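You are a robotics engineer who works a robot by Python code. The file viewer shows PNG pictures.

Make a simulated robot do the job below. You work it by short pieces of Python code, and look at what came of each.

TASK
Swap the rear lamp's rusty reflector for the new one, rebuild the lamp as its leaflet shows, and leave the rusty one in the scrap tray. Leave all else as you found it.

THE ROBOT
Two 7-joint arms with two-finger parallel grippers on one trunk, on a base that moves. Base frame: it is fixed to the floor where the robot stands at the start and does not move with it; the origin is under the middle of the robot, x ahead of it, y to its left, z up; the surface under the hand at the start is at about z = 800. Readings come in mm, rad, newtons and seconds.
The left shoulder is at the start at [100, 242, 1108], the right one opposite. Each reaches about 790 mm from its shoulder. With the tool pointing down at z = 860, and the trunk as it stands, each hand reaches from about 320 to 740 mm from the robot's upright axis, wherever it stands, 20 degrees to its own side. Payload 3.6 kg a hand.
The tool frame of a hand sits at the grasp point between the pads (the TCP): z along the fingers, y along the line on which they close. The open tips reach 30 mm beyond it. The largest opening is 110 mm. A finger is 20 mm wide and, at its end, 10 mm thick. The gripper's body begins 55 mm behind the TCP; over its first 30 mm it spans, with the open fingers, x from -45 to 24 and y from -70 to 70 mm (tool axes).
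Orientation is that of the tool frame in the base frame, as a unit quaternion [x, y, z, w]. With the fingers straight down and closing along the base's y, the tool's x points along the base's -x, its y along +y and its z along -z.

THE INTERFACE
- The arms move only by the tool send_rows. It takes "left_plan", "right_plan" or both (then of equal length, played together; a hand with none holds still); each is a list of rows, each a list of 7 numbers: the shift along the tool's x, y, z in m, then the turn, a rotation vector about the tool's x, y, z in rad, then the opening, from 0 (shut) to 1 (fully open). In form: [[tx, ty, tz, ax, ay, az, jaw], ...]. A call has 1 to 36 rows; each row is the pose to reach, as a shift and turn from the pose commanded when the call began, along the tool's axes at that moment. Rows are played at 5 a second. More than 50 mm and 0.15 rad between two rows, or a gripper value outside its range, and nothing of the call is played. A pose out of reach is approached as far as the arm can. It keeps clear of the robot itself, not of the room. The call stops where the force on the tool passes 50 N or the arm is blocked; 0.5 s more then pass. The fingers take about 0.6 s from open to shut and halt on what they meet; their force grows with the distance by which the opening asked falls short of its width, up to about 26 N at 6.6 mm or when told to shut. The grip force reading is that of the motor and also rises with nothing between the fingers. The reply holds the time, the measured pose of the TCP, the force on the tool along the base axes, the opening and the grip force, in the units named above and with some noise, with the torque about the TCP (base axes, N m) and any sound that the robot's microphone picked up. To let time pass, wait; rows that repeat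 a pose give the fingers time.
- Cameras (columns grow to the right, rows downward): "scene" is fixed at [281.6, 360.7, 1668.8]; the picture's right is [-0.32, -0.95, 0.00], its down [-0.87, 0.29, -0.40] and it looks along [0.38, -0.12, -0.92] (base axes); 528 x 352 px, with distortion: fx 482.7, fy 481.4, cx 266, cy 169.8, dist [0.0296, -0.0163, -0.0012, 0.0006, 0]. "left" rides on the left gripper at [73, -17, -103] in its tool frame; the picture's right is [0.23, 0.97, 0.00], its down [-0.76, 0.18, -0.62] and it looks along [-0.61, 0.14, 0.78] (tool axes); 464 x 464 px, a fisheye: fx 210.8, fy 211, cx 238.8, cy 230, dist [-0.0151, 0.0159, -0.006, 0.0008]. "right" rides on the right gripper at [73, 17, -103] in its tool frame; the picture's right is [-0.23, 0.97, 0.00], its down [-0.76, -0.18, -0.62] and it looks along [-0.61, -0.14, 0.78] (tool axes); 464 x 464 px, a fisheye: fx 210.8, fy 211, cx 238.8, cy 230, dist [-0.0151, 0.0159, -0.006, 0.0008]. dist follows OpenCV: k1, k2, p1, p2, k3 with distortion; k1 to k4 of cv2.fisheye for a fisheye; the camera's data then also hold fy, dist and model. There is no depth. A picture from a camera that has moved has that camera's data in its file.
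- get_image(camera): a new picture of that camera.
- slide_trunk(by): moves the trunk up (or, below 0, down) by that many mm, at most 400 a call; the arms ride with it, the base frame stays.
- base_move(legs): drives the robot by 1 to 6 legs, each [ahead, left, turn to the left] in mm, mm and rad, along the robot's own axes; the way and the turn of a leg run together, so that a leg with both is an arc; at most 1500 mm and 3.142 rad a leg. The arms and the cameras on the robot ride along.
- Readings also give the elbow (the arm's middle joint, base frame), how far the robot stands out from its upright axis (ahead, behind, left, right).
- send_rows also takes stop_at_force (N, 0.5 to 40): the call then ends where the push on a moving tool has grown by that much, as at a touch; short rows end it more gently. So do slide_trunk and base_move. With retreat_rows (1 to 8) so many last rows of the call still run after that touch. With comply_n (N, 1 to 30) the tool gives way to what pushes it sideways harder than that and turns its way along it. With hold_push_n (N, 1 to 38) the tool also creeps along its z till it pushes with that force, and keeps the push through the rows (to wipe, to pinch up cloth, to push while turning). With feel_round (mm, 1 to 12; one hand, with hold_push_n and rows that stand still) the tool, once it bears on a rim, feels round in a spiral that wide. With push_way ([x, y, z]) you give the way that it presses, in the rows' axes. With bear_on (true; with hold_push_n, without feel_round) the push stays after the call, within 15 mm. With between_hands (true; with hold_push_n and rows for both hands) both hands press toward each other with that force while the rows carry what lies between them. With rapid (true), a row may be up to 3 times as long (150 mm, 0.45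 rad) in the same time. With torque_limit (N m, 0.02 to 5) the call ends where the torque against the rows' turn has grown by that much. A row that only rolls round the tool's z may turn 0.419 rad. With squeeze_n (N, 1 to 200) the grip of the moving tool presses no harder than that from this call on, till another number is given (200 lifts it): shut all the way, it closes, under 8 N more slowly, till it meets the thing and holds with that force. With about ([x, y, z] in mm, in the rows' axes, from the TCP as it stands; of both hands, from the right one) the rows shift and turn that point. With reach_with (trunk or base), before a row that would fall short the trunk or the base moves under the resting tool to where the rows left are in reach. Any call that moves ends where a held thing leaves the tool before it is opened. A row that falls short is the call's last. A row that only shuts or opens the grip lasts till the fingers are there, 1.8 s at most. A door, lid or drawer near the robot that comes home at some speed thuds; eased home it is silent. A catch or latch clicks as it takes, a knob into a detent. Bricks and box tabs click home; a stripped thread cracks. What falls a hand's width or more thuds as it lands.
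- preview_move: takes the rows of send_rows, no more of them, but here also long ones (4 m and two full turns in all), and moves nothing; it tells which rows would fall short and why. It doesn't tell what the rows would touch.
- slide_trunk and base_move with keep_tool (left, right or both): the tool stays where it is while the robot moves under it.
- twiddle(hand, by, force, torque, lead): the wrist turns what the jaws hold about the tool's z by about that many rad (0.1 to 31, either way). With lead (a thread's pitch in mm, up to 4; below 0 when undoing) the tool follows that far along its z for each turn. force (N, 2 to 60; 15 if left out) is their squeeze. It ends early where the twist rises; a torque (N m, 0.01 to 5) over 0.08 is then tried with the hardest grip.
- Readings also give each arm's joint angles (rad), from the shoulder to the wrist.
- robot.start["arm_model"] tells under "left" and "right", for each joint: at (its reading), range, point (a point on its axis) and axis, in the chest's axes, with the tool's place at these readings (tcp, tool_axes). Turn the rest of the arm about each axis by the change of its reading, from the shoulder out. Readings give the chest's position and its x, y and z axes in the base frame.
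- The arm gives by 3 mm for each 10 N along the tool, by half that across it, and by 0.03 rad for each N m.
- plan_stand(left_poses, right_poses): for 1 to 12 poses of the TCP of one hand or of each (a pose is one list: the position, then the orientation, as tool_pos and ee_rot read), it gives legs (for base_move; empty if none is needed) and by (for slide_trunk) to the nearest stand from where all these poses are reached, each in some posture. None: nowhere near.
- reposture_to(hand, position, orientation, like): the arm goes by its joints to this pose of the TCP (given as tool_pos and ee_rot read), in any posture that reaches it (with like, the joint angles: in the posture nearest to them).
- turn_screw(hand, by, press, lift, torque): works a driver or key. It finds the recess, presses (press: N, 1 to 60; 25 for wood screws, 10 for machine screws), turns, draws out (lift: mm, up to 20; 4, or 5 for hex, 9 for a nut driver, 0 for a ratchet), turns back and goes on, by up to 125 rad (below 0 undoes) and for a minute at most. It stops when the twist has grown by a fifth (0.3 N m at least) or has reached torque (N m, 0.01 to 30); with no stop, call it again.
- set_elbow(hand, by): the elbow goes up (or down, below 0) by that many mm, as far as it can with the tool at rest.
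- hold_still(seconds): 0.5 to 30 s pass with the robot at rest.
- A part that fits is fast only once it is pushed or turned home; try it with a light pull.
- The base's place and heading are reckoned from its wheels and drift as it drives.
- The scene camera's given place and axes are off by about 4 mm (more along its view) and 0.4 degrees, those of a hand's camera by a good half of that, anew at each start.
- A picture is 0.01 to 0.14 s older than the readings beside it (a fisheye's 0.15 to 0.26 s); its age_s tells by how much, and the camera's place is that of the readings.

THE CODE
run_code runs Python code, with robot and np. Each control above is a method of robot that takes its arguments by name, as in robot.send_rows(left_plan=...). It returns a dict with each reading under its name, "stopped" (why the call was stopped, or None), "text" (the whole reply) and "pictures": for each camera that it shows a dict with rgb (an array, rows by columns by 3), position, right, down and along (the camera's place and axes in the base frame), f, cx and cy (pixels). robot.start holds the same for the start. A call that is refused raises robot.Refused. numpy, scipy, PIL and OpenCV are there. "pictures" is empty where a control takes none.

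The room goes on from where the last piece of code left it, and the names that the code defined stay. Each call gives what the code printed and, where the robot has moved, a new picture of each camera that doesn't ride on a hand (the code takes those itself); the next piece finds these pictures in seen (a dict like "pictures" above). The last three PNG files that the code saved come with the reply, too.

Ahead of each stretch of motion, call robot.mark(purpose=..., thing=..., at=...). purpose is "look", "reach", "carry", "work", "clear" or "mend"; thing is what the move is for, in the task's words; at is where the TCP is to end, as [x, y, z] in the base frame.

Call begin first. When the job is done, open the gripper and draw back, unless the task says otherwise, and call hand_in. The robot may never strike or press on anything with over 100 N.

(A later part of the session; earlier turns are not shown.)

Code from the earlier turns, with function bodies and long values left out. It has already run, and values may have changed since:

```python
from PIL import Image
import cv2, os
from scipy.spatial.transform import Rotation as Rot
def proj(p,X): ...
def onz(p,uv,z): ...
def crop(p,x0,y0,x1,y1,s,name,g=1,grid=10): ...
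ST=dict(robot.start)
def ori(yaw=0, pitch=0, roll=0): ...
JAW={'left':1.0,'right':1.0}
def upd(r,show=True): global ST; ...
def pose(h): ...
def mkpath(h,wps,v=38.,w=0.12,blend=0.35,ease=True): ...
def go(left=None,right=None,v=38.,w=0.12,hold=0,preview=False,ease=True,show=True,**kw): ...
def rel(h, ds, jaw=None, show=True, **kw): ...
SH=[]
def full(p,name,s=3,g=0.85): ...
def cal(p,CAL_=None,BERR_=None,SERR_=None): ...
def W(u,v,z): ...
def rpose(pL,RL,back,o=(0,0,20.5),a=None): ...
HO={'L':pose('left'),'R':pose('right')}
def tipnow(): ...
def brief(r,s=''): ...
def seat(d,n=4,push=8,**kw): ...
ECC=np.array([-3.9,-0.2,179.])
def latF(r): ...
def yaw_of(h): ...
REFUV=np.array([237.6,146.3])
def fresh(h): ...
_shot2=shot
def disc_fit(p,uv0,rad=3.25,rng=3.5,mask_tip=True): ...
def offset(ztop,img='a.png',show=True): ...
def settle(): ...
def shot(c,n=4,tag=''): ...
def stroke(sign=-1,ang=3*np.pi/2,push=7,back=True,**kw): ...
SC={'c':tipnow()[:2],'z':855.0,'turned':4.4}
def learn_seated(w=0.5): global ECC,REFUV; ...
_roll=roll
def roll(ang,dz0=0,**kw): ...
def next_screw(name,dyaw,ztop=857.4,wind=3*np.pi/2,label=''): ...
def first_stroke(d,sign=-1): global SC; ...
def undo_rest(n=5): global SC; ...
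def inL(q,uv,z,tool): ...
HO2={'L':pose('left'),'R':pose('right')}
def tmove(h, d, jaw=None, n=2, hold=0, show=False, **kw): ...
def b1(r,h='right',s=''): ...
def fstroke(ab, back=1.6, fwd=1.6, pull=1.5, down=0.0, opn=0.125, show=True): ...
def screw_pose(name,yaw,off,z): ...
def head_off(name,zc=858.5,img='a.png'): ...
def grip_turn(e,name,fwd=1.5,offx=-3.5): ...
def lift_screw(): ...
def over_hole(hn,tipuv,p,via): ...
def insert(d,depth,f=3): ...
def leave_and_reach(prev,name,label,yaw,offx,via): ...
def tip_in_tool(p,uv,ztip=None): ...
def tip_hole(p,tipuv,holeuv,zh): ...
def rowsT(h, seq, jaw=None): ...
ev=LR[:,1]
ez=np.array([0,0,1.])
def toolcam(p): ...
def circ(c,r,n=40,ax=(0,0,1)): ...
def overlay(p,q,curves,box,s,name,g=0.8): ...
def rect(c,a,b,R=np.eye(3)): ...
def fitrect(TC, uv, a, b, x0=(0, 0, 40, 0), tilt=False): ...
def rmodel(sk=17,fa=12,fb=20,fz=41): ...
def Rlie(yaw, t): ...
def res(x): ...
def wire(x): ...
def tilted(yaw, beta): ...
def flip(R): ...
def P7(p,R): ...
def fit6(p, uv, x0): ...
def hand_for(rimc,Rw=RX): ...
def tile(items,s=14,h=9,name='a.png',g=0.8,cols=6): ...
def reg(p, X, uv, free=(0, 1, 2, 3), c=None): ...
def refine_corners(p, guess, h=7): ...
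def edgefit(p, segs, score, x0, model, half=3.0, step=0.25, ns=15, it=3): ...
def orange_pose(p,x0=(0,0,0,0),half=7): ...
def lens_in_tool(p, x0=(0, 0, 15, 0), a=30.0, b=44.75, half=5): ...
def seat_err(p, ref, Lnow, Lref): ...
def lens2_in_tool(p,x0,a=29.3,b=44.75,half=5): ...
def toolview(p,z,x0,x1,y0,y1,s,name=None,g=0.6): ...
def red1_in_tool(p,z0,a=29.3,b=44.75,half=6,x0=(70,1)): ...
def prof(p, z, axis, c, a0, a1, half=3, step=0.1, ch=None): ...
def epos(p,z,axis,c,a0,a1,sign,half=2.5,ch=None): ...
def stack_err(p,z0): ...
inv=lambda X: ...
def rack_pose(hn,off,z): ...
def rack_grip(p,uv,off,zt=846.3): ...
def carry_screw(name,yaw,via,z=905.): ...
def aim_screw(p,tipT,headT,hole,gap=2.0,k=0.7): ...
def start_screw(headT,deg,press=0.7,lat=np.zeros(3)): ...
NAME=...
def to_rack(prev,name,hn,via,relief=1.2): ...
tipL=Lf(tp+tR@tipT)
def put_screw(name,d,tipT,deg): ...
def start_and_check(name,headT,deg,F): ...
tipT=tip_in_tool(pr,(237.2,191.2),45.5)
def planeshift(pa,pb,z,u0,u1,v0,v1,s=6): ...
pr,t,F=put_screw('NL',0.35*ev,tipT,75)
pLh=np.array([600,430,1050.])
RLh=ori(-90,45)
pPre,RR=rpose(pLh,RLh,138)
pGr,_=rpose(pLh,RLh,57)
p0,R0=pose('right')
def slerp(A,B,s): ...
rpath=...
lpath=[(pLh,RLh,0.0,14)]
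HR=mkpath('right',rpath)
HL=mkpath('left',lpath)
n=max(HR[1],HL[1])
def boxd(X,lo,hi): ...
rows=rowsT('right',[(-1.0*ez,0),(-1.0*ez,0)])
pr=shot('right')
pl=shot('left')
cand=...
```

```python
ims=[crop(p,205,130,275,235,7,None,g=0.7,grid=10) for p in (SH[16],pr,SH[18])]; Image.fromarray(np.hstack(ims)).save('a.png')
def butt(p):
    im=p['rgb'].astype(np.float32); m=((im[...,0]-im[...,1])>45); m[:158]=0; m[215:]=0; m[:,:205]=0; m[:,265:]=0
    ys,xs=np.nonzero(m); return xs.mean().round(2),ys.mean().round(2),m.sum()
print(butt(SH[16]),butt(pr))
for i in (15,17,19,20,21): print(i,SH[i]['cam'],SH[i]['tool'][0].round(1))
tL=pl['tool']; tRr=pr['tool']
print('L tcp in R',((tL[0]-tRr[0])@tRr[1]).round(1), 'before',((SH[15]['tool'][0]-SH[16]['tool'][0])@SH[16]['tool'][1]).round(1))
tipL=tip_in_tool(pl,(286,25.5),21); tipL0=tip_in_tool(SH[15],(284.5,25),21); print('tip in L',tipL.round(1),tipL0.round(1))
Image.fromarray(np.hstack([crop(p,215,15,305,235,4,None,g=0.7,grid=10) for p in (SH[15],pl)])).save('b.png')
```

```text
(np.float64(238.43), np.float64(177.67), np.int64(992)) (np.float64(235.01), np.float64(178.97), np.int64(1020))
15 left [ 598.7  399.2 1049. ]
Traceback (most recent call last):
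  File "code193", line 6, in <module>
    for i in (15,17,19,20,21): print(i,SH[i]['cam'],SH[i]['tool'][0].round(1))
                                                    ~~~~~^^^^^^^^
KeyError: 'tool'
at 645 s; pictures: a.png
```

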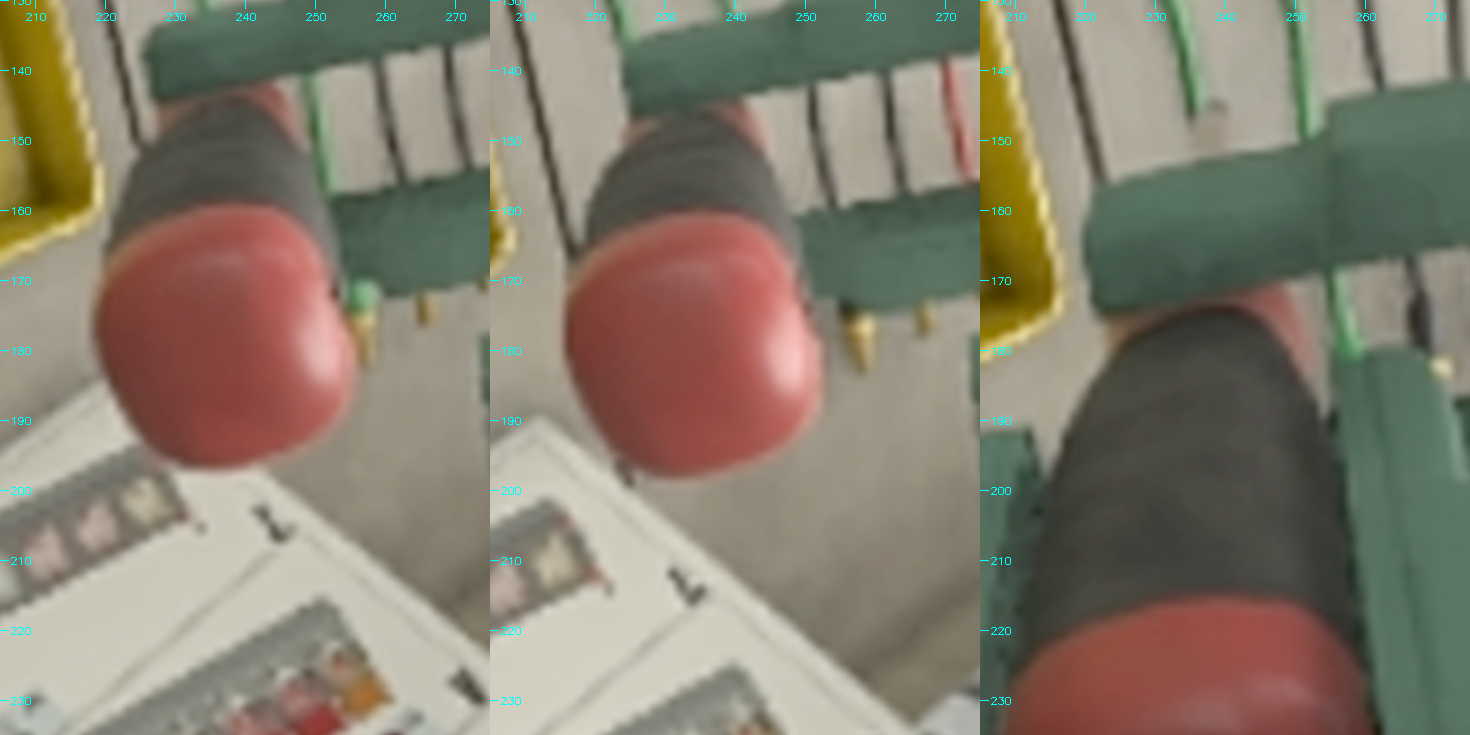

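```python
for nm,p,b in (('first',SH[16],(237.0,177.8)),('now',pr,(233.7,179.2))):
    TC=toolcam(p); print(nm,'butt',[onz(TC,b,z).round(1) for z in (56,62)],'tool',p['tool'][0].round(1))
# left fingertip corner (upper finger, lower-left corner) as a proxy of the collar
print('first',onz(toolcam(SH[16]),(227,144.8),133).round(1),'now',onz(toolcam(pr),(224.7,147),133).round(1),'gripped',onz(toolcam(SH[18]),(221.5,175),52).round(1))
print('tip when gripped',onz(toolcam(SH[18]),(238,146),178).round(1))
tL=pl['tool']; tRr=pr['tool']
print('L tcp in R',((tL[0]-tRr[0])@tRr[1]).round(1), 'before',((SH[15]['tool'][0]-SH[16]['tool'][0])@SH[16]['tool'][1]).round(1), 'gripped',((SH[15]['tool'][0]-SH[18]['tool'][0])@SH[18]['tool'][1]).round(1))
def model_handle(p,x,y,z0,img):
    c=[rect((x,y,z),14,14)[[0,1,2,3,0]] for z in (z0,z0+25)]+[rect((x,y,z0+88),13,13)[[0,1,2,3,0]]]+[np.linspace((x,y,z0),(x,y,z0+210),20)]
    return overlay(p,toolcam(p),c,(200,120,280,270),6,None,g=0.7)
Image.fromarray(np.hstack([model_handle(pr,0,0,50,''),model_handle(SH[18],0,0,-31,''),model_handle(SH[22],0,0,-31,'')])).save('a.png')
```

```text
first butt [array([ 3.7,  1.3, 56. ]), array([ 1.1,  0.6, 62. ])] tool [ 599.7  288.6 1133. ]
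now butt [array([ 3.1, -1.6, 56. ]), array([ 0.5, -2.4, 62. ])] tool [ 599.   319.1 1132.7]
first [ 13.5  -8.7 133. ] now [ 11.5 -11.9 133. ] gripped [10.8 -9.6 52. ]
tip when gripped [-3.20e+00 -1.00e-01  1.78e+02]
L tcp in R [ -1.6  18.8 135.5] before [  1.1  19.4 137.5] gripped [-1.6 20.7 56.7]
at 645 s; pictures: a.png
```

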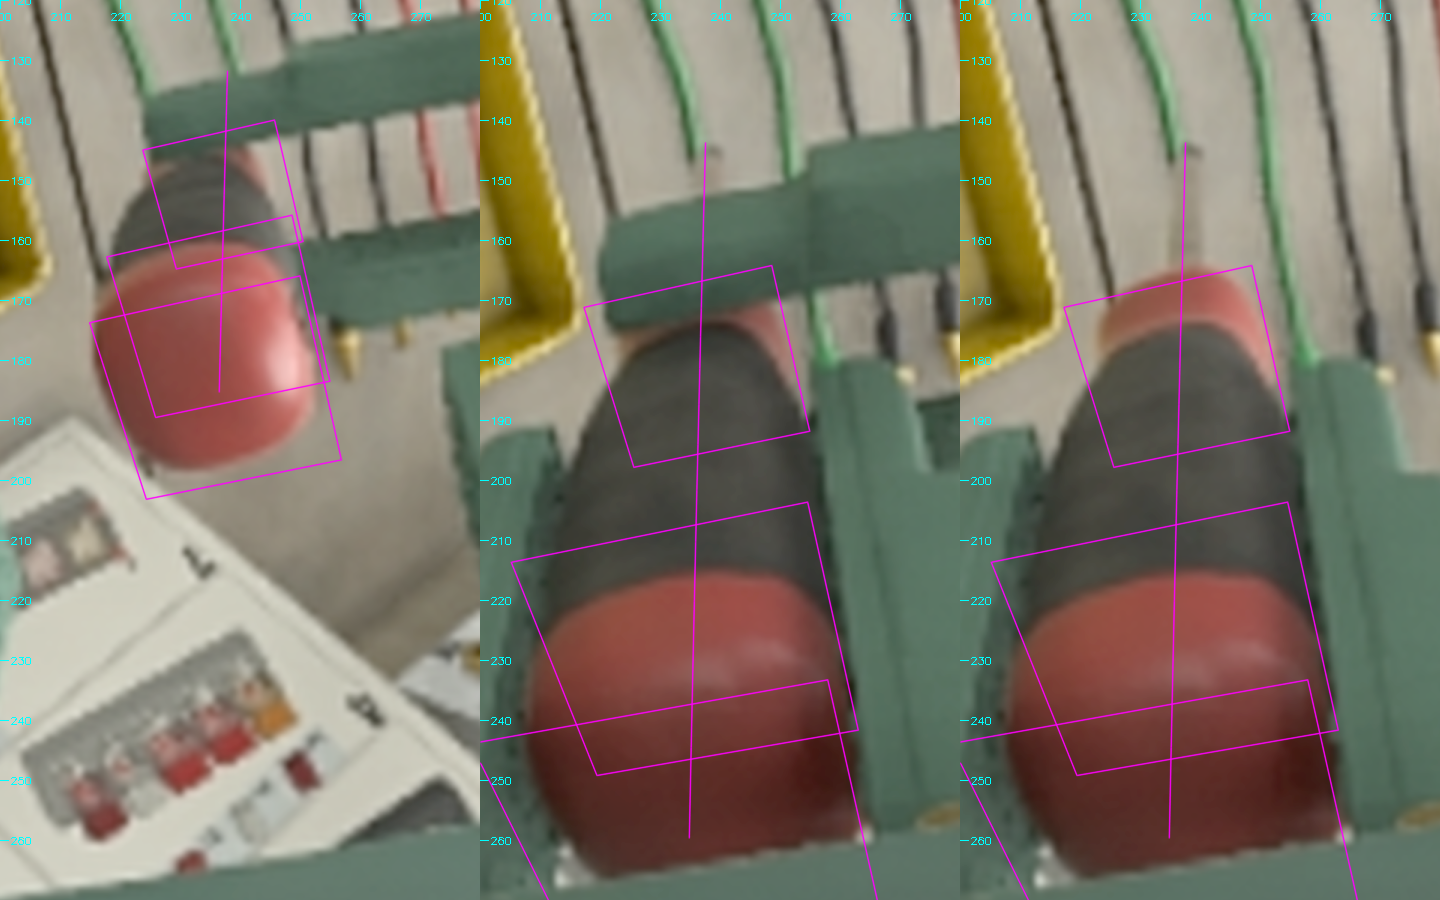

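```python
rows=[[x_/1e3,y/1e3,z/1e3,0,0,0,j] for x_,y,z,j in [(-1,-1.2,14,0.5),(-2,-2.4,38,0.48),(-2,-2.4,62,0.44),(-2,-2.4,76,0.4),(-2,-2.4,80,0.4),(-2,-2.4,80,0.0),(-2,-2.4,80,0.0)]]
r=upd(robot.send_rows(right_plan=rows,squeeze_n=200)); JAW['right']=0
pr=shot('right'); pl=shot('left'); print(ST['right_mean force'],ST['left_mean force'])
Image.fromarray(np.hstack([model_handle(pr,0,0,-31,''),model_handle(SH[18],0,0,-31,'')])).save('a.png')
HO3={'L':fresh('left'),'R':fresh('right')}; print(HO3['L'][0],HO3['R'][0])
```

```text
stopped: None t 647.4
  left [599.9, 428.7, 1050.3] F [1.2, 1.5, -0.3] T [-0.02, 0.05, -0.01] w 26.4 24.6 q [1.28, 0.81, -0.6, 1.96, 2.45, -1.88, 0.1] elb [435.6, 731.3, 1012.7]
  right [600.6, 373.1, 1074.9] F [-0.3, -1.4, -0.6] T [0.0, -0.03, 0.03] w 29.3 26.1 q [1.65, 0.22, -1.05, 1.71, -2.01, 1.55, -2.15] elb [535.1, -8.3, 1075.1]
  > right joints allow a turn about the tool's z of: [5.585, -0.873]
[-0.35, -0.8, -0.31] [0.33, 0.94, -0.3]
[ 599.99671223  428.36554802 1050.34673177] [ 601.12400529  373.89999394 1073.5262098 ]
at 648 s; pictures: scene, a.png
```

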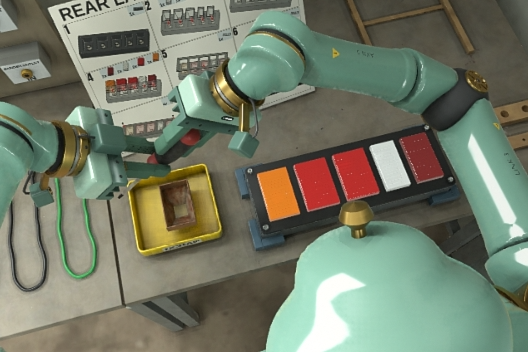

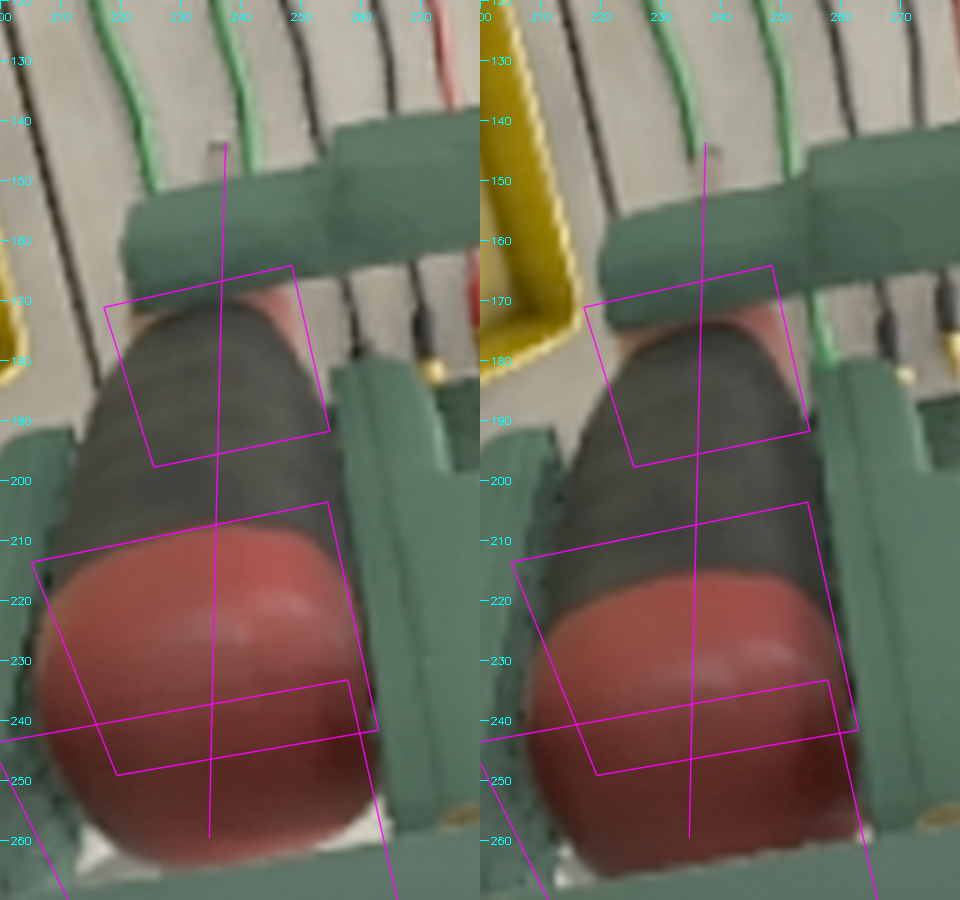

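```python
pL,RL=pose('left'); robot.mark(purpose='clear',thing='screwdriver',at=(pL-110*RL[:,2]).round(1).tolist())
r=tmove('left',[0,0,0],jaw=0.45,n=2)
r=go(left=[(pL-50*RL[:,2],RL,0.45)],v=25,show=False)
pr=shot('right',5); crop(pr,215,130,260,180,16,'b.png',g=0.7,grid=5)
print(ST['right_gripper_width'])
```

```text
29.3
at 650 s; pictures: scene, b.png
```

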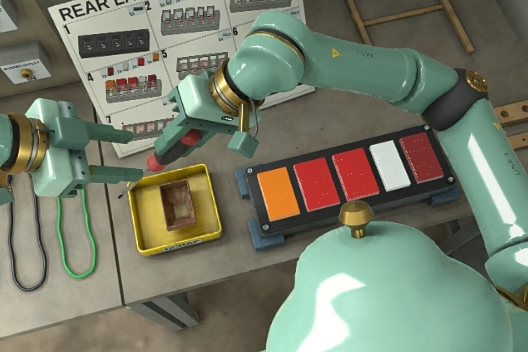

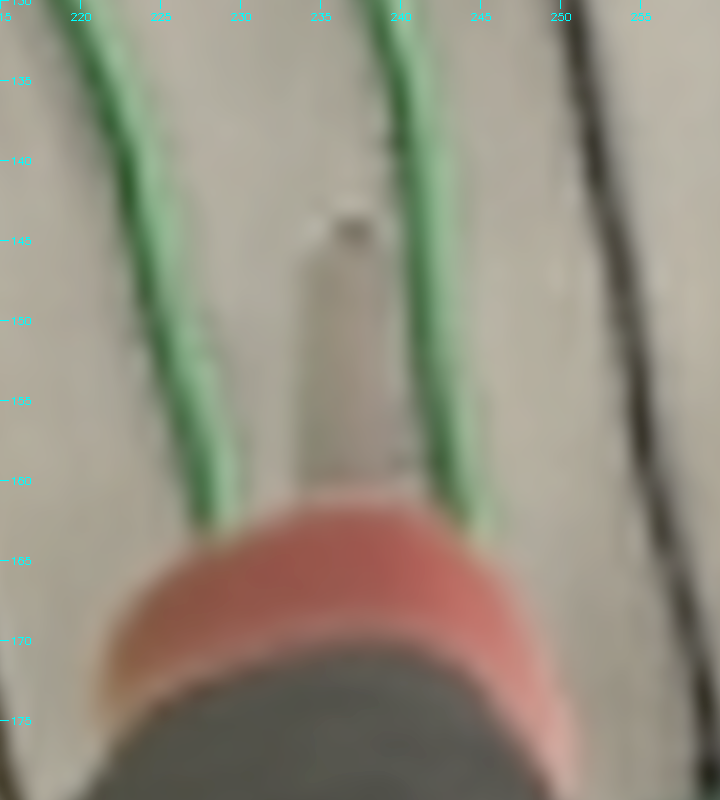

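```python
ps=shot('scene')
def tipcrop(p): return crop(p,226,130,250,160,14,None,g=0.7,grid=5)
Image.fromarray(np.hstack([tipcrop(SH[i]) for i in (22,61,78)]+[tipcrop(pr)])).save('a.png')
print([(i,SH[i]['cam']) for i in range(17,34)])
tp,tR=pr['tool']; g=proj(cal(ps),tp+tR@np.array([-2,-1,178.])); print(g)
overlay(ps,cal(ps),[np.array([tp+tR@np.array([-2,-1,z]) for z in (150,178)])],(105,175,145,210),20,'b.png')
```

```text
[(17, 'scene'), (18, 'right'), (19, 'scene'), (20, 'left'), (21, 'left'), (22, 'right'), (23, 'scene'), (24, 'right'), (25, 'scene'), (26, 'left'), (27, 'right'), (28, 'scene'), (29, 'left'), (30, 'right'), (31, 'scene'), (32, 'left'), (33, 'right')]
[118.22125076 195.88194486]
at 650 s; pictures: a.png, b.png
```

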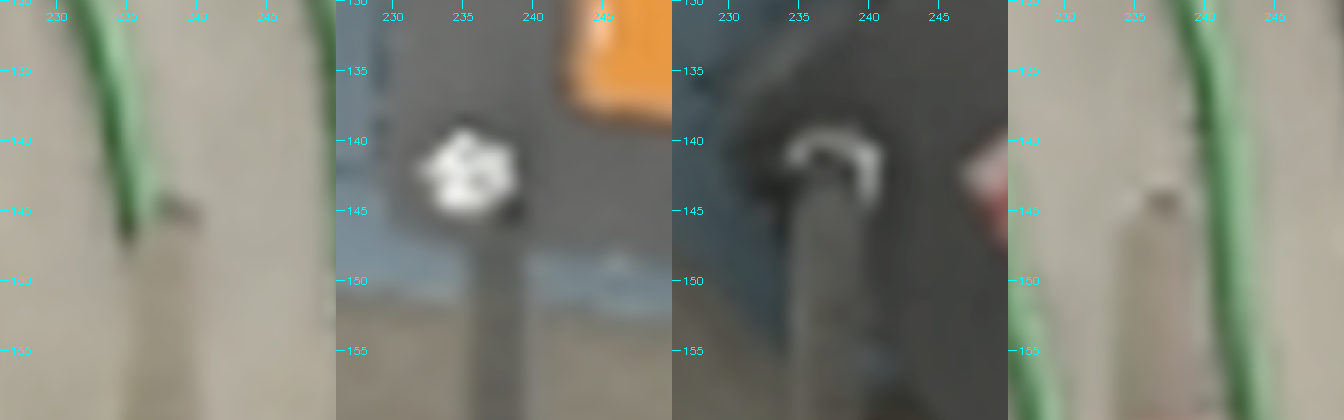

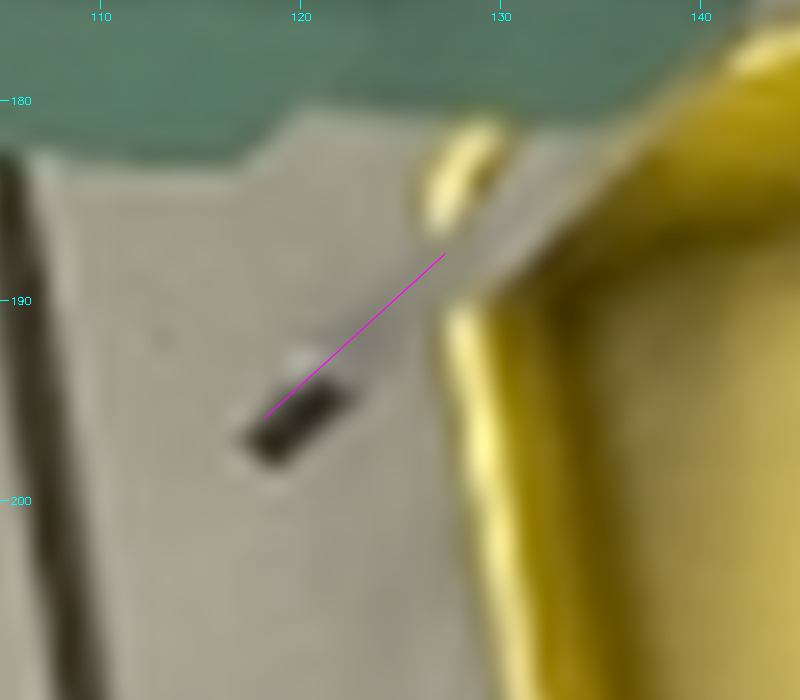

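```python
REFUV=np.array([236.8,144.6]); e=onz(toolcam(pr),REFUV,176.7); ECC=np.array([e[0],e[1],179.]); print(ECC)
def disc_fit(p,uv0,rad=3.25,rng=3.5,mask_tip=True):
    g=p['rgb'].astype(np.float32).min(2); s=6; a=np.arange(-10*s,10*s+1)/s; U,V=np.meshgrid(uv0[0]+a,uv0[1]+a)
    I=cv2.remap(g,U.astype(np.float32),V.astype(np.float32),cv2.INTER_CUBIC); bg=np.percentile(I,30); I=np.clip((I-bg)/45,0,1)
    ok=~((np.abs(U-REFUV[0])<2.6)&(V>REFUV[1]-0.8)) if mask_tip else np.ones_like(I,bool)
    best=(-1e9,)
    for du in np.arange(-rng,rng+.01,1/6):
        for dv in np.arange(-rng,rng+.01,1/6):
            rr=np.hypot(U-uv0[0]-du,V-uv0[1]-dv); i=ok&(rr<rad)&(rr>rad-1.5); o=ok&(rr>=rad)&(rr<rad+1.0)
            sc=(I[i]-.4).sum()-(I[o]).sum()*1.0
            if sc>best[0]: best=(sc,du,dv)
    return np.array(uv0)+best[1:]
def learn_seated(w=0.5):
    global REFUV,ECC
    p=_shot2('right',3); SH.pop(); uv=disc_fit(p,REFUV,rng=2.0)
    REFUV=np.array([(1-0.3)*REFUV[0]+0.3*uv[0],(1-w)*REFUV[1]+w*uv[1]]); e=onz(toolcam(p),REFUV,176.7); ECC=np.array([e[0]-0.2,e[1]+0.2,179.])
    return uv
SP={'NL':W(-55.5,168.8,0),'FL':W(54.7,169.4,0),'NR':W(-56,-174.3,0),'FR':W(54,-175.9,0)}
pL,RL=pose('left'); p0,R0=pose('right'); Rv=ori(15)
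tg=SP['NL']+865*ez-Rv@ECC
rpath=[(np.array([560,310,1095.]),slerp(R0,Rv,0.6),0.0),(tg+22*ez,Rv,0.0),(tg,Rv,0.0)]
lpath=[(np.array([600,520,1130.]),RL,0.45)]
robot.mark(purpose='reach',thing=NAME['NL'],at=tg.round(1).tolist())
go(right=rpath,left=lpath,v=26,preview=True)
r=go(right=rpath,left=lpath,v=26)
IMS=[]; d=offset(860.0)
```

```text
[ -0.48300602  -1.07919232 179.        ]
10 rows; every row is in reach
stopped: None t 652.7
  left [601.0, 519.6, 1130.6] F [-1.1, 0.5, -0.1] T [-0.02, 0.0, 0.0] w 49.2 0.0 q [1.51, 0.99, -0.62, 1.77, 2.83, -2.1, 0.1] elb [413.4, 766.4, 1076.3]
  right [503.1, 282.5, 1042.8] F [-0.6, 0.3, -0.9] T [0.0, 0.01, 0.0] w 29.2 26.2 q [2.06, 0.21, -1.4, 1.92, -1.96, 2.08, -2.36] elb [523.0, -2.8, 1188.9]
  > left joints allow a turn about the tool's z of: [3.316, -3.142]
  > right joints allow a turn about the tool's z of: [5.76, -0.698]
  uv [237.8 143.2] offset [-0.   1.4] tip [504.8 283.  864.2]
at 653 s; pictures: scene, a.png
```

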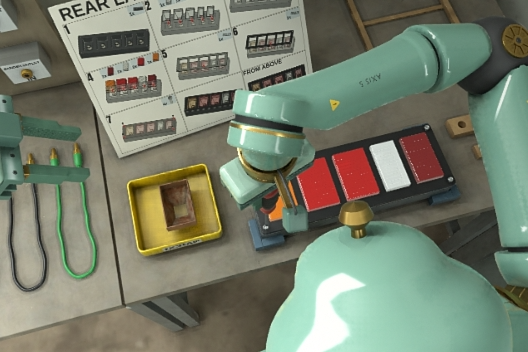

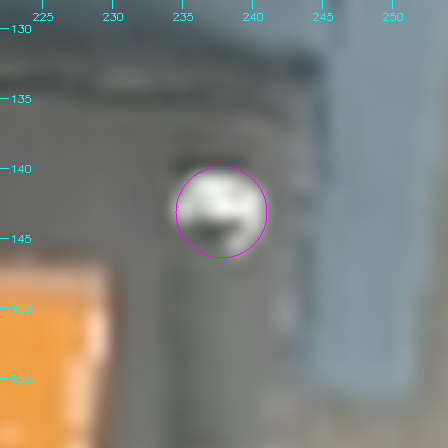

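```python
robot.mark(purpose='work',thing=NAME['NL'],at=(SP['NL']+1036*ez).round(1).tolist())
r=seat(d,5,push=8); brief(r,'seat'); print(latF(r))
r=roll(+1.7,step=0.22,post=0,hold_push_n=8,torque_limit=0.2); brief(r); print(latF(r))
p=_shot2('right',3); SH.pop(); print(disc_fit(p,REFUV,rng=2.5)); crop(p,222,128,254,160,14,'a.png',g=.7,grid=5)
```

```text
seat None t 654.4 tip [506.5 282.5 857.4] F [0.2, -0.1, 9.8] T [-0.03, -0.05, -0.01] q7 -2.347 w 29.2 []
[ 0.16319966 -0.14728166]
 None t 656.5 tip [504.8 282.4 854.6] F [-0.5, -0.8, 5.8] T [-0.11, -0.03, -0.02] q7 -0.742 w 29.2 []
[ 0.19889002 -0.5777835 ]
[235.96666667 143.6       ]
at 657 s; pictures: scene, a.png
```

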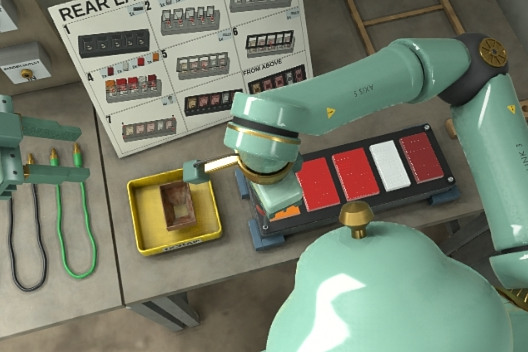

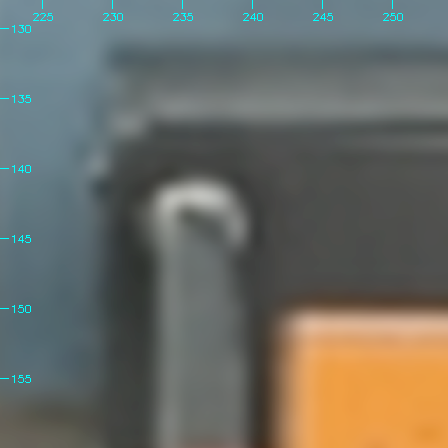

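```python
r=roll(+3.01,step=0.38,post=1,hold_push_n=8,torque_limit=0.2); brief(r); print(latF(r),learn_seated(0.8),ECC)
SC={'c':tipnow()[:2],'z':0.5*(tipnow()[2]+854.6-0.4),'turned':4.2}
if not r['stopped']:
    for i in range(2):
        if not stroke(+1,push=8,torque_limit=0.2): break
```

```text
None t 658.6 tip [504.2 283.2 855.1] F [-0.5, -0.4, 5.8] T [-0.14, 0.15, -0.02] q7 1.855 w 29.2 []
[-0.83508736 -0.80207335] [235.3        145.76666667] [ -1.84244555  -1.77960869 179.        ]
 hang [505.2 283.3 861.6] vis [ 0.  -0.7] read [0.1 1. ] -> seat [505.4 281.7 855. ] Fz 6.9 lat [ 0.1 -0.9]
   end [505.7 283.3 855.3] Tz 0.03 lat [ 0.4 -0.8] uv [236.2 145.7] q7 2.227 turned 8.9 t 666.4 None
 hang [506.6 284.7 861.9] vis [-0.2 -1.2] read [-0.8 -0.3] -> seat [505.1 281.9 854.7] Fz 10.5 lat [ 0.1 -1.1]
   end [506.9 283.7 855.4] Tz 0.01 lat [ 0.2 -0.5] uv [236.6 145.5] q7 2.311 turned 13.6 t 674.0 None
at 674 s; pictures: scene, a.png
```

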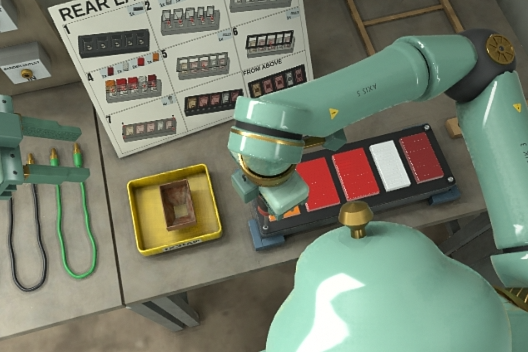

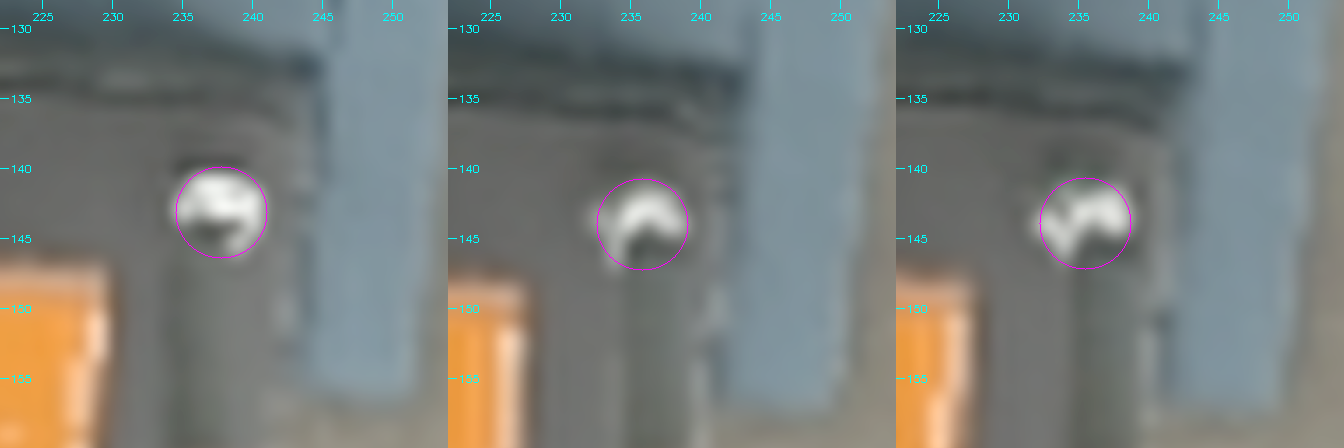

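```python
def reseat(ang=3*np.pi/2,push=8):
    r=roll(-ang,dz0=-8.5,pre=1,post=0)
    if r['stopped']: brief(r,'back'); return False
    for k in range(3):
        d=offset(SC['z']+3.0,show=False); SH.pop(); a=tipnow(); dr=SC['c']-a[:2]
        dd=0.75*d+0.25*dr if np.linalg.norm(d-dr)<2.5 else d
        r=seat(dd,4,push=push); b=tipnow(); f=latF(r)
        print(' hang',a.round(1),'vis',d.round(1),'read',dr.round(1),'-> seat',b.round(1),'Fz',r['right_contact_force'][2],'lat',f.round(1))
        if b[2]<SC['z']+1.9: return True
        r=rel('right',[[0,0,5]],show=False)
    return False
ok=stroke(+1,push=8,torque_limit=0.15)
if ok and reseat(push=10):
    q0=ST['right_joint angles'][6]
    r=roll(4.71,step=0.2,post=1,hold_push_n=10,torque_limit=0.15); brief(r); print('turned',ST['right_joint angles'][6]-q0,SC)
```

```text
hang [504.9 284.6 863.2] vis [0.5 0. ] read [0.7 0.2] -> seat [506.2 282.8 854.2] Fz 10.3 lat [-0.5 -0.8]
   end [506.1 283.4 853.5] Tz 0.0 lat [-0.1 -0.6] uv [237.6 145.5] q7 2.342 turned 18.3 t 681.8 None
 hang [505.2 284.4 860.9] vis [ 0.3 -0.2] read [0.3 0.3] -> seat [506.6 283.4 852.4] Fz 11.2 lat [-0.4 -0.8]
 None t 692.2 tip [506.3 283.  853. ] F [0.0, -0.2, 9.6] T [-0.05, -0.05, 0.0] q7 2.368 w 29.2 []
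turned 4.6419999999999995 {'c': array([505.45299413, 284.70373055]), 'z': np.float64(853.8944686747924), 'turned': 18.33716694115407}
at 692 s; pictures: scene, a.png
```

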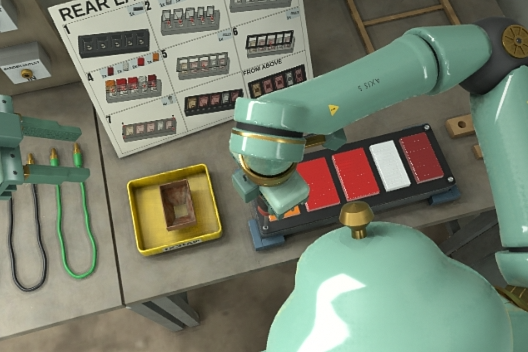

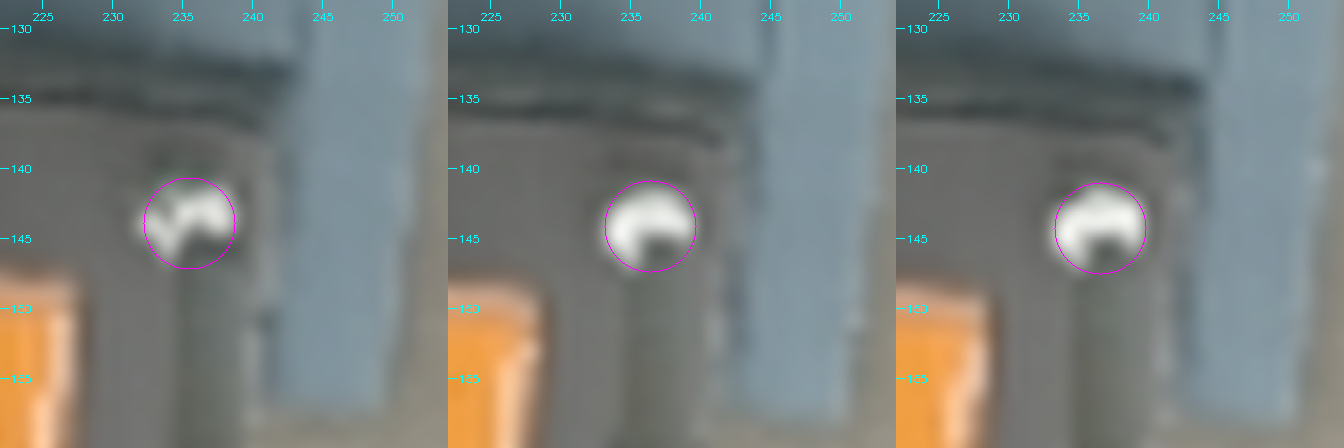

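```python
learn_seated(); SC['turned']+=4.71; SC['z']=0.5*(tipnow()[2]+SC['z']-0.6)
if reseat(push=10):
    q0=ST['right_joint angles'][6]
    r=roll(4.71,step=0.2,post=1,hold_push_n=10,torque_limit=0.15); brief(r); print('turned',ST['right_joint angles'][6]-q0,SC)
```

```text
hang [505.3 283.4 859. ] vis [-0.5  0.7] read [0.1 1.3] -> seat [505. 284. 854.] Fz 10.5 lat [-0.1 -0.8]
 stopped in row 21 (right hand): the torque grew by the amount asked; the commanded pose is now the measured one t 702.4 tip [506.1 284.4 853.1] F [-0.2, -0.8, -0.5] T [-0.04, 0.04, 0.01] q7 1.543 w 29.2 ['stopped in row 21 (right hand): the torque grew by the amount asked; the commanded pose is now the measured one']
turned 3.808 {'c': array([505.45299413, 284.70373055]), 'z': np.float64(853.0917322346702), 'turned': 23.04716694115407}
at 702 s; pictures: scene, a.png
```

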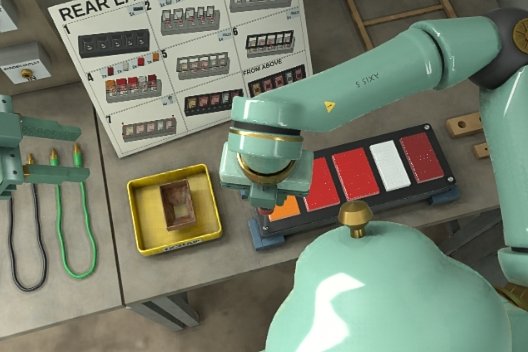

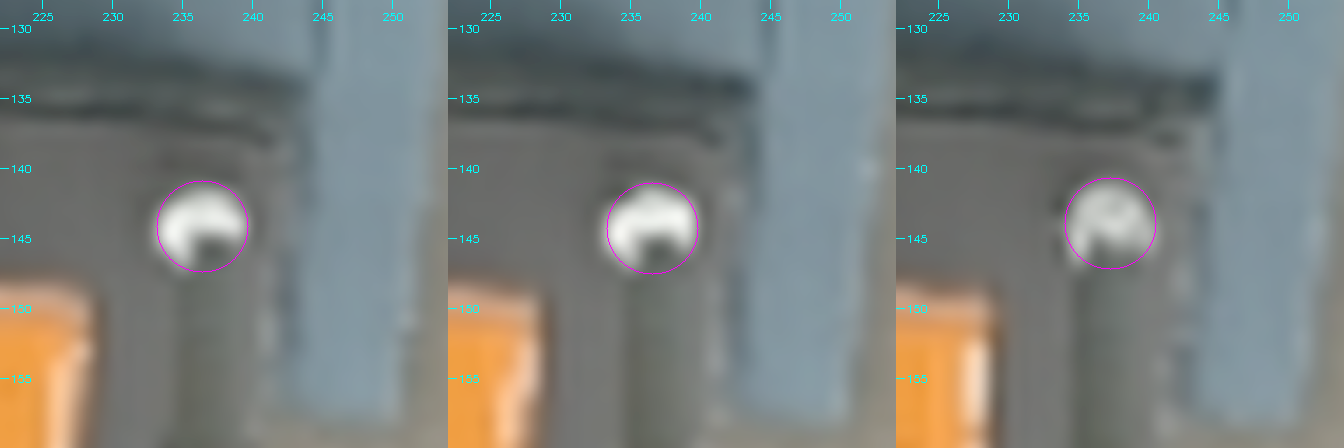

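```python
q0=ST['right_joint angles'][6]
r=seat([0,0],3,push=12); brief(r)
for i in range(8):
    r=upd(robot.send_rows(right_plan=[[0,0,0,0,0,0.06,0],[0,0,0,0,0,0.12,0],[0,0,0,0,0,0.12,0]],about=ECC.tolist(),hold_push_n=12),False)
    print(i,round(r['right_joint angles'][6]-q0,3),'T',r['right_ft_torque'],'F',r['right_contact_force'],'z',tipnow()[2].round(1),'w',r['right_gripper_width'],r['stopped'],[l for l in r['text'].split('\n') if 'heard' in l])
    if abs(r['right_ft_torque'][2])>0.28: break
```

```text
None t 703.3 tip [506.3 284.1 852.7] F [-0.7, -1.0, 14.2] T [-0.15, 0.1, 0.03] q7 1.541 w 29.2 []
0 0.119 T [-0.08, 0.06, 0.13] F [0.5, -0.7, 11.4] z 852.6 w 29.2 None []
1 0.227 T [-0.11, 0.1, 0.16] F [-0.5, -1.9, 11.4] z 852.6 w 29.2 None []
2 0.354 T [-0.12, 0.08, 0.18] F [-0.5, -0.9, 12.0] z 852.2 w 29.2 None []
3 0.469 T [-0.18, -0.01, 0.2] F [-0.8, -1.0, 11.2] z 852.2 w 29.2 None []
4 0.59 T [-0.15, 0.0, 0.24] F [0.0, -0.9, 11.8] z 853.4 w 29.2 None []
5 0.707 T [-0.11, 0.03, 0.24] F [-0.1, -0.7, 12.9] z 853.4 w 29.2 None []
6 0.822 T [-0.11, -0.06, 0.24] F [-0.4, -0.5, 12.1] z 852.1 w 29.2 None []
7 0.942 T [-0.2, -0.04, 0.28] F [0.3, -0.9, 12.0] z 853.7 w 29.2 None []
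at 710 s; pictures: scene
```

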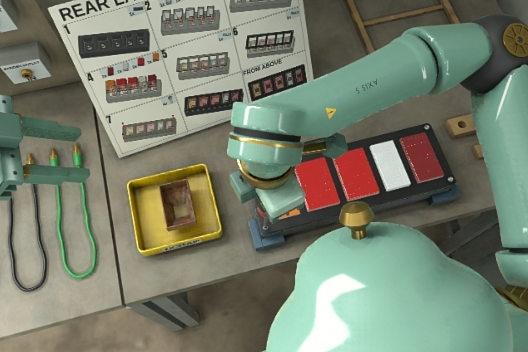

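```python
SC['z']=852.6
def snug(target=0.42,step=0.2,push=14,nmax=10):
    q0=ST['right_joint angles'][6]; hist=[]
    for i in range(nmax):
        r=upd(robot.send_rows(right_plan=[[0,0,0,0,0,step/2,0],[0,0,0,0,0,step,0],[0,0,0,0,0,step,0]],about=ECC.tolist(),hold_push_n=push,torque_limit=0.35),False)
        T=r['right_ft_torque'][2]; hist.append(T)
        print(i,round(r['right_joint angles'][6]-q0,3),'T',r['right_ft_torque'],'F',r['right_contact_force'],'z',tipnow()[2].round(1),'w',r['right_gripper_width'],r['stopped'],[l for l in r['text'].split('\n') if 'heard' in l])
        if T>target or r['stopped'] or 'heard' in r['text'] or r['right_joint angles'][6]>2.7 or (len(hist)>2 and T<max(hist)-0.12): break
    return hist
r=upd(robot.send_rows(right_plan=[[0,0,0,0,0,-0.04,0]],about=ECC.tolist()),False)
if reseat(np.pi,push=14): h=snug()
```

```text
hang [504.7 284.7 858.1] vis [-0.7 -0.2] read [ 0.8 -0. ] -> seat [506.  283.2 852.4] Fz 13.7 lat [-0.1 -0.8]
0 0.169 T [-0.03, 0.02, 0.04] F [0.0, -0.2, 0.9] z 852.4 w 29.2 stopped in row 3 (right hand): the torque grew by the amount asked; the commanded pose is now the measured one []
at 716 s; pictures: scene, a.png
```

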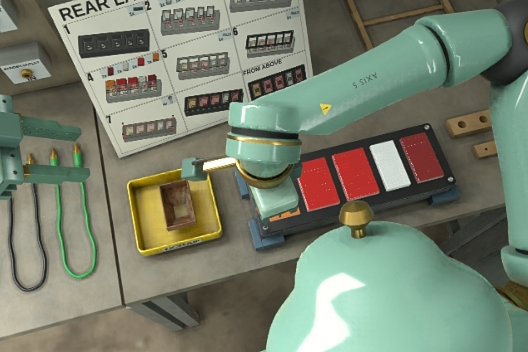

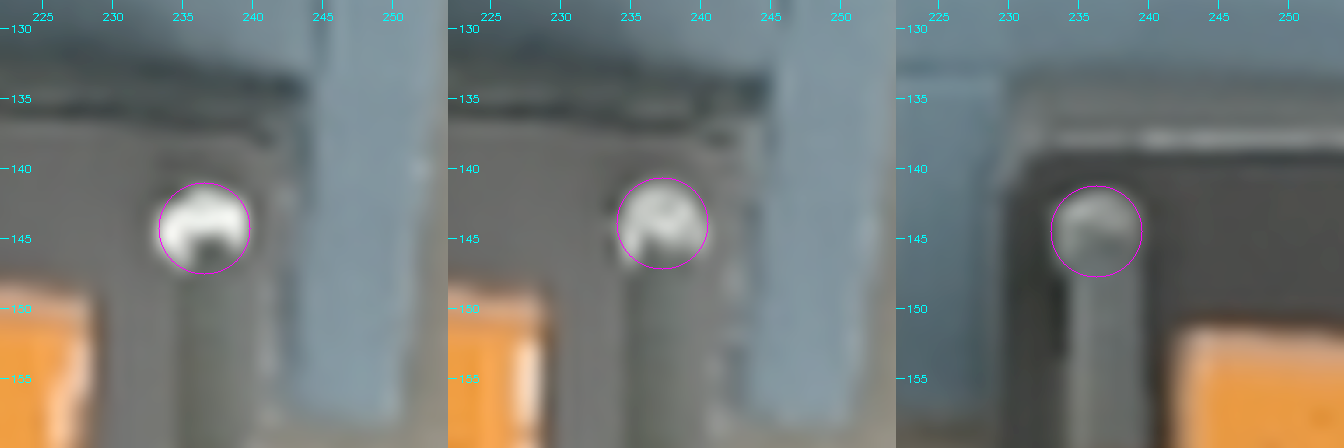

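```python
q0=ST['right_joint angles'][6]
r=seat([0,0],3,push=14)
for i in range(7):
    r=upd(robot.send_rows(right_plan=[[0,0,0,0,0,0.04,0],[0,0,0,0,0,0.04,0],[0,0,0,0,0,0.04,0]],about=ECC.tolist(),hold_push_n=14),False)
    print(i,round(r['right_joint angles'][6]-q0,3),'T',r['right_ft_torque'],'F',r['right_contact_force'],'z',tipnow()[2].round(1),'w',r['right_gripper_width'],r['stopped'],[l for l in r['text'].split('\n') if 'heard' in l])
    if abs(r['right_ft_torque'][2])>0.42 or 'heard' in r['text']: break
```

```text
0 0.021 T [-0.19, 0.0, 0.31] F [-0.1, -0.9, 11.5] z 852.9 w 29.2 None []
1 0.067 T [-0.21, -0.02, 0.33] F [-0.5, -0.9, 12.0] z 851.7 w 29.2 None []
2 0.101 T [-0.13, 0.0, 0.39] F [0.8, -0.7, 15.4] z 851.7 w 29.2 None []
3 0.138 T [-0.07, 0.06, 0.37] F [-0.2, 0.3, 13.7] z 852.0 w 29.2 None []
4 0.189 T [-0.14, 0.01, 0.39] F [-0.8, -2.1, 13.5] z 852.6 w 29.2 None []
5 0.217 T [-0.14, 0.06, 0.4] F [-0.4, -0.5, 13.6] z 853.0 w 29.2 None []
6 0.267 T [-0.05, 0.06, 0.39] F [-1.2, -0.7, 13.9] z 852.2 w 29.2 None []
at 722 s; pictures: scene
```

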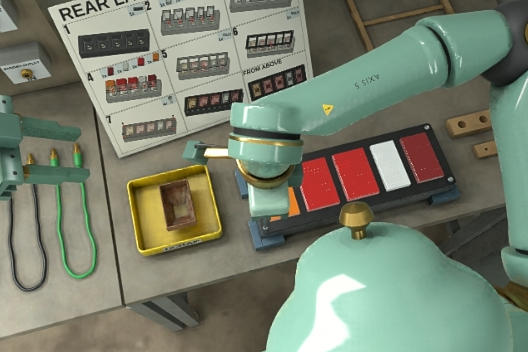

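```python
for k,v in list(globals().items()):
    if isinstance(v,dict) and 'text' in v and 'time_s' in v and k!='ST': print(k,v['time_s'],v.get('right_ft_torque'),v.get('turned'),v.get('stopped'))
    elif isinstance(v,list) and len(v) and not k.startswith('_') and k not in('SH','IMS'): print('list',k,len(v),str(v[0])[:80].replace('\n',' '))
print([k for k in ST if k not in ('pictures','arm_model','text')][-14:])
```

```text
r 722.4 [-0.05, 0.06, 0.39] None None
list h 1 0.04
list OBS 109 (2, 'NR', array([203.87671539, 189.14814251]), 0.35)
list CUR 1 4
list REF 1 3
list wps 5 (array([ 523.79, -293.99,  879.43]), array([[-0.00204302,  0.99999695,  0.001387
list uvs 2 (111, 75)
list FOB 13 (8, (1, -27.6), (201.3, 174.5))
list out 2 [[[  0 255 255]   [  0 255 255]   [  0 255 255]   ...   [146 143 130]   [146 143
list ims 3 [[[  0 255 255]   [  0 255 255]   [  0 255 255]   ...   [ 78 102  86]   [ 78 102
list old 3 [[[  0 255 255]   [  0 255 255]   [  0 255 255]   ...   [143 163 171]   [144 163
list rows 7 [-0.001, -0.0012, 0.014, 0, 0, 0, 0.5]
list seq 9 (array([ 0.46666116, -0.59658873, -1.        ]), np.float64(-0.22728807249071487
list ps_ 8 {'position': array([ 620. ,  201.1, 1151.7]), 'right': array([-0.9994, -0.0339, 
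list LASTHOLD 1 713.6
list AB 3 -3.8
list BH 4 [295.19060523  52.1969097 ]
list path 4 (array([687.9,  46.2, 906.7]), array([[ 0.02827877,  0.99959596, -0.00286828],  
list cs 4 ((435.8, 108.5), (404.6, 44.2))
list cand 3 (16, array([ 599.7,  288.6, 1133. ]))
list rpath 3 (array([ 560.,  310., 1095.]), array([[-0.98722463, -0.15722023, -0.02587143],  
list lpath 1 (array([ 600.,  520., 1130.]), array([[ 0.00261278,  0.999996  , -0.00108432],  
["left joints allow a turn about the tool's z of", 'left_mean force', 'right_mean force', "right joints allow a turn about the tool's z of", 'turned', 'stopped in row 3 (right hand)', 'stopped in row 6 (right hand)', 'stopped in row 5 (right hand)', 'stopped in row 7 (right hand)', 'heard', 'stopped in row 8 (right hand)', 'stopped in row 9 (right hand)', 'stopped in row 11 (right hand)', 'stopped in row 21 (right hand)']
at 722 s; pictures: none, as the robot has not moved
```

```python
r=upd(robot.send_rows(right_plan=[[0,0,0,0,0,0.13,0],[0,0,0,0,0,0.26,0],[0,0,0,0,0,0.26,0]],about=ECC.tolist(),hold_push_n=14),False); brief(r)
def goto_screw(name,yaw,via_z=884.):
    robot.mark(purpose='reach',thing=NAME[name],at=(SP[name]+1042*ez).round(1).tolist())
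    upd(robot.send_rows(right_plan=[[0,0,0,0,0,-0.04,0],[0,0,-0.012,0,0,-0.04,0]],about=ECC.tolist()),False)
    T=tipnow(); y0=yaw_of('right'); q7=ST['right_joint angles'][6]
    dy=(yaw-y0)%360
    if dy>200 and q7<0.3: dy-=360
    print('yaw',round(y0),'->',yaw,'by',round(dy))
    # quick pure roll for the part that the way is too short for
    L=np.linalg.norm((SP[name]-T)[:2]); can=np.degrees(0.14)*(L/30+2)
    if dy>can+15:
        _roll(-np.radians(dy-can),dz0=-16,pre=0,post=0); y0=yaw_of('right'); dy=(yaw-y0)%360; T=tipnow()
    A=np.r_[T[:2],via_z]; B=SP[name]+via_z*ez; n=max(2,int(abs(dy)//60)+1); wps=[]
    for s in np.linspace(0,1,n+1):
        Rm=ori(y0+dy*(0.08+0.84*s)); wps.append((A+(B-A)*s-Rm@ECC,Rm,0.0))
    Rm=ori(yaw); wps.append((SP[name]+862.5*ez-Rm@ECC,Rm,0.0))
    r=go(right=wps,v=32,w=0.14,show=False); brief(r); print(r['right_elbow'])
    return offset(857.7)
d=goto_screw('FR',-38)
```

```text
None t 723.5 tip [504.1 284.6 852.3] F [0.3, -0.8, 12.7] T [-0.16, 0.05, 0.54] q7 0.042 w 29.2 []
yaw -117 -> -38 by 79
 None t 727.9 tip [592.9 -68.1 863.2] F [0.1, 0.2, -1.0] T [0.01, 0.03, -0.01] q7 -2.447 w 29.2 []
[359.4, -233.8, 1199.0]
  uv [237.9 144. ] offset [0.9 1.1] tip [591.  -67.4 861.3]
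at 728 s; pictures: scene, a.png
```

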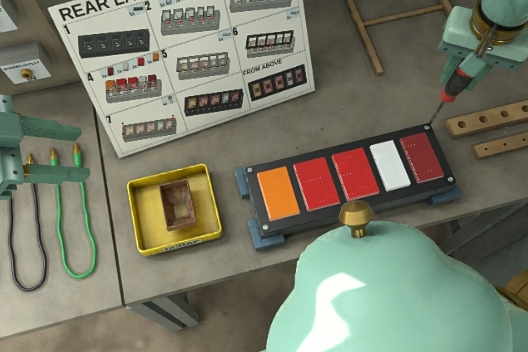

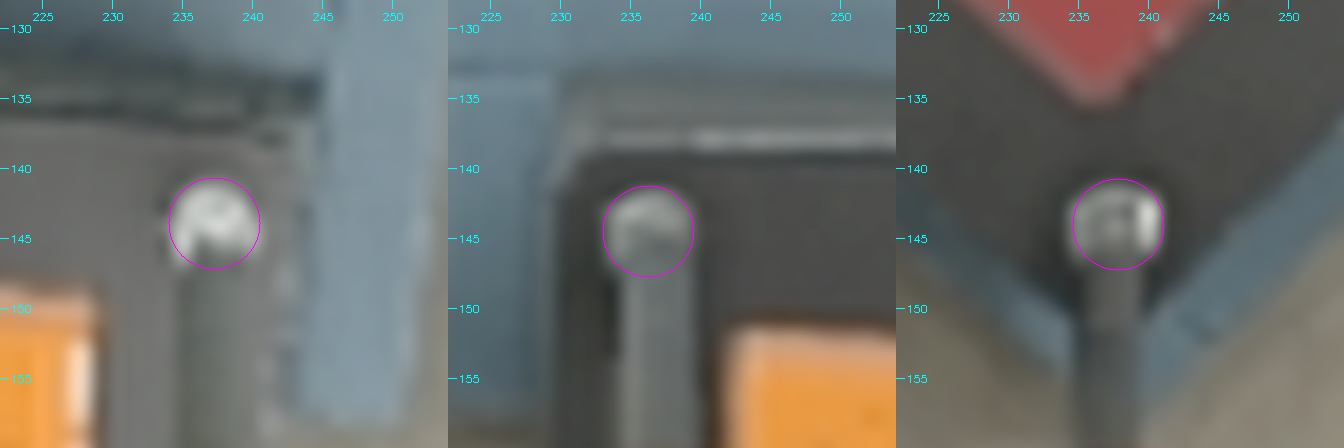

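```python
def begin_screw(name,d):
    global SC
    robot.mark(purpose='work',thing=NAME[name],at=(SP[name]+1034*ez).round(1).tolist())
    r=seat(d,4,push=8); z0=tipnow()[2]; brief(r,'seat'); print(latF(r))
    r=roll(4.71,step=0.32,post=1,hold_push_n=8,torque_limit=0.3); brief(r); print(latF(r),learn_seated(0.5),ECC)
    SC={'c':tipnow()[:2],'z':tipnow()[2]-0.2,'turned':4.2}
    return r
r=begin_screw('FR',d)
p=_shot2('right',3); SH.pop(); crop(p,222,128,254,160,14,'b.png',g=.7,grid=5)
```

```text
seat None t 729.3 tip [592.5 -67.8 857. ] F [-1.0, -0.8, 7.1] T [-0.18, 0.13, 0.01] q7 -2.431 w 29.2 []
[-0.6964718 -0.9115313]
 None t 733.0 tip [593.3 -68.2 855. ] F [0.9, -0.8, 8.3] T [-0.15, -0.06, 0.05] q7 2.126 w 29.2 []
[ 0.22060133 -0.84724309] [237.8        145.36666667] [ -1.96077691  -0.77280376 179.        ]
at 733 s; pictures: scene, b.png
```

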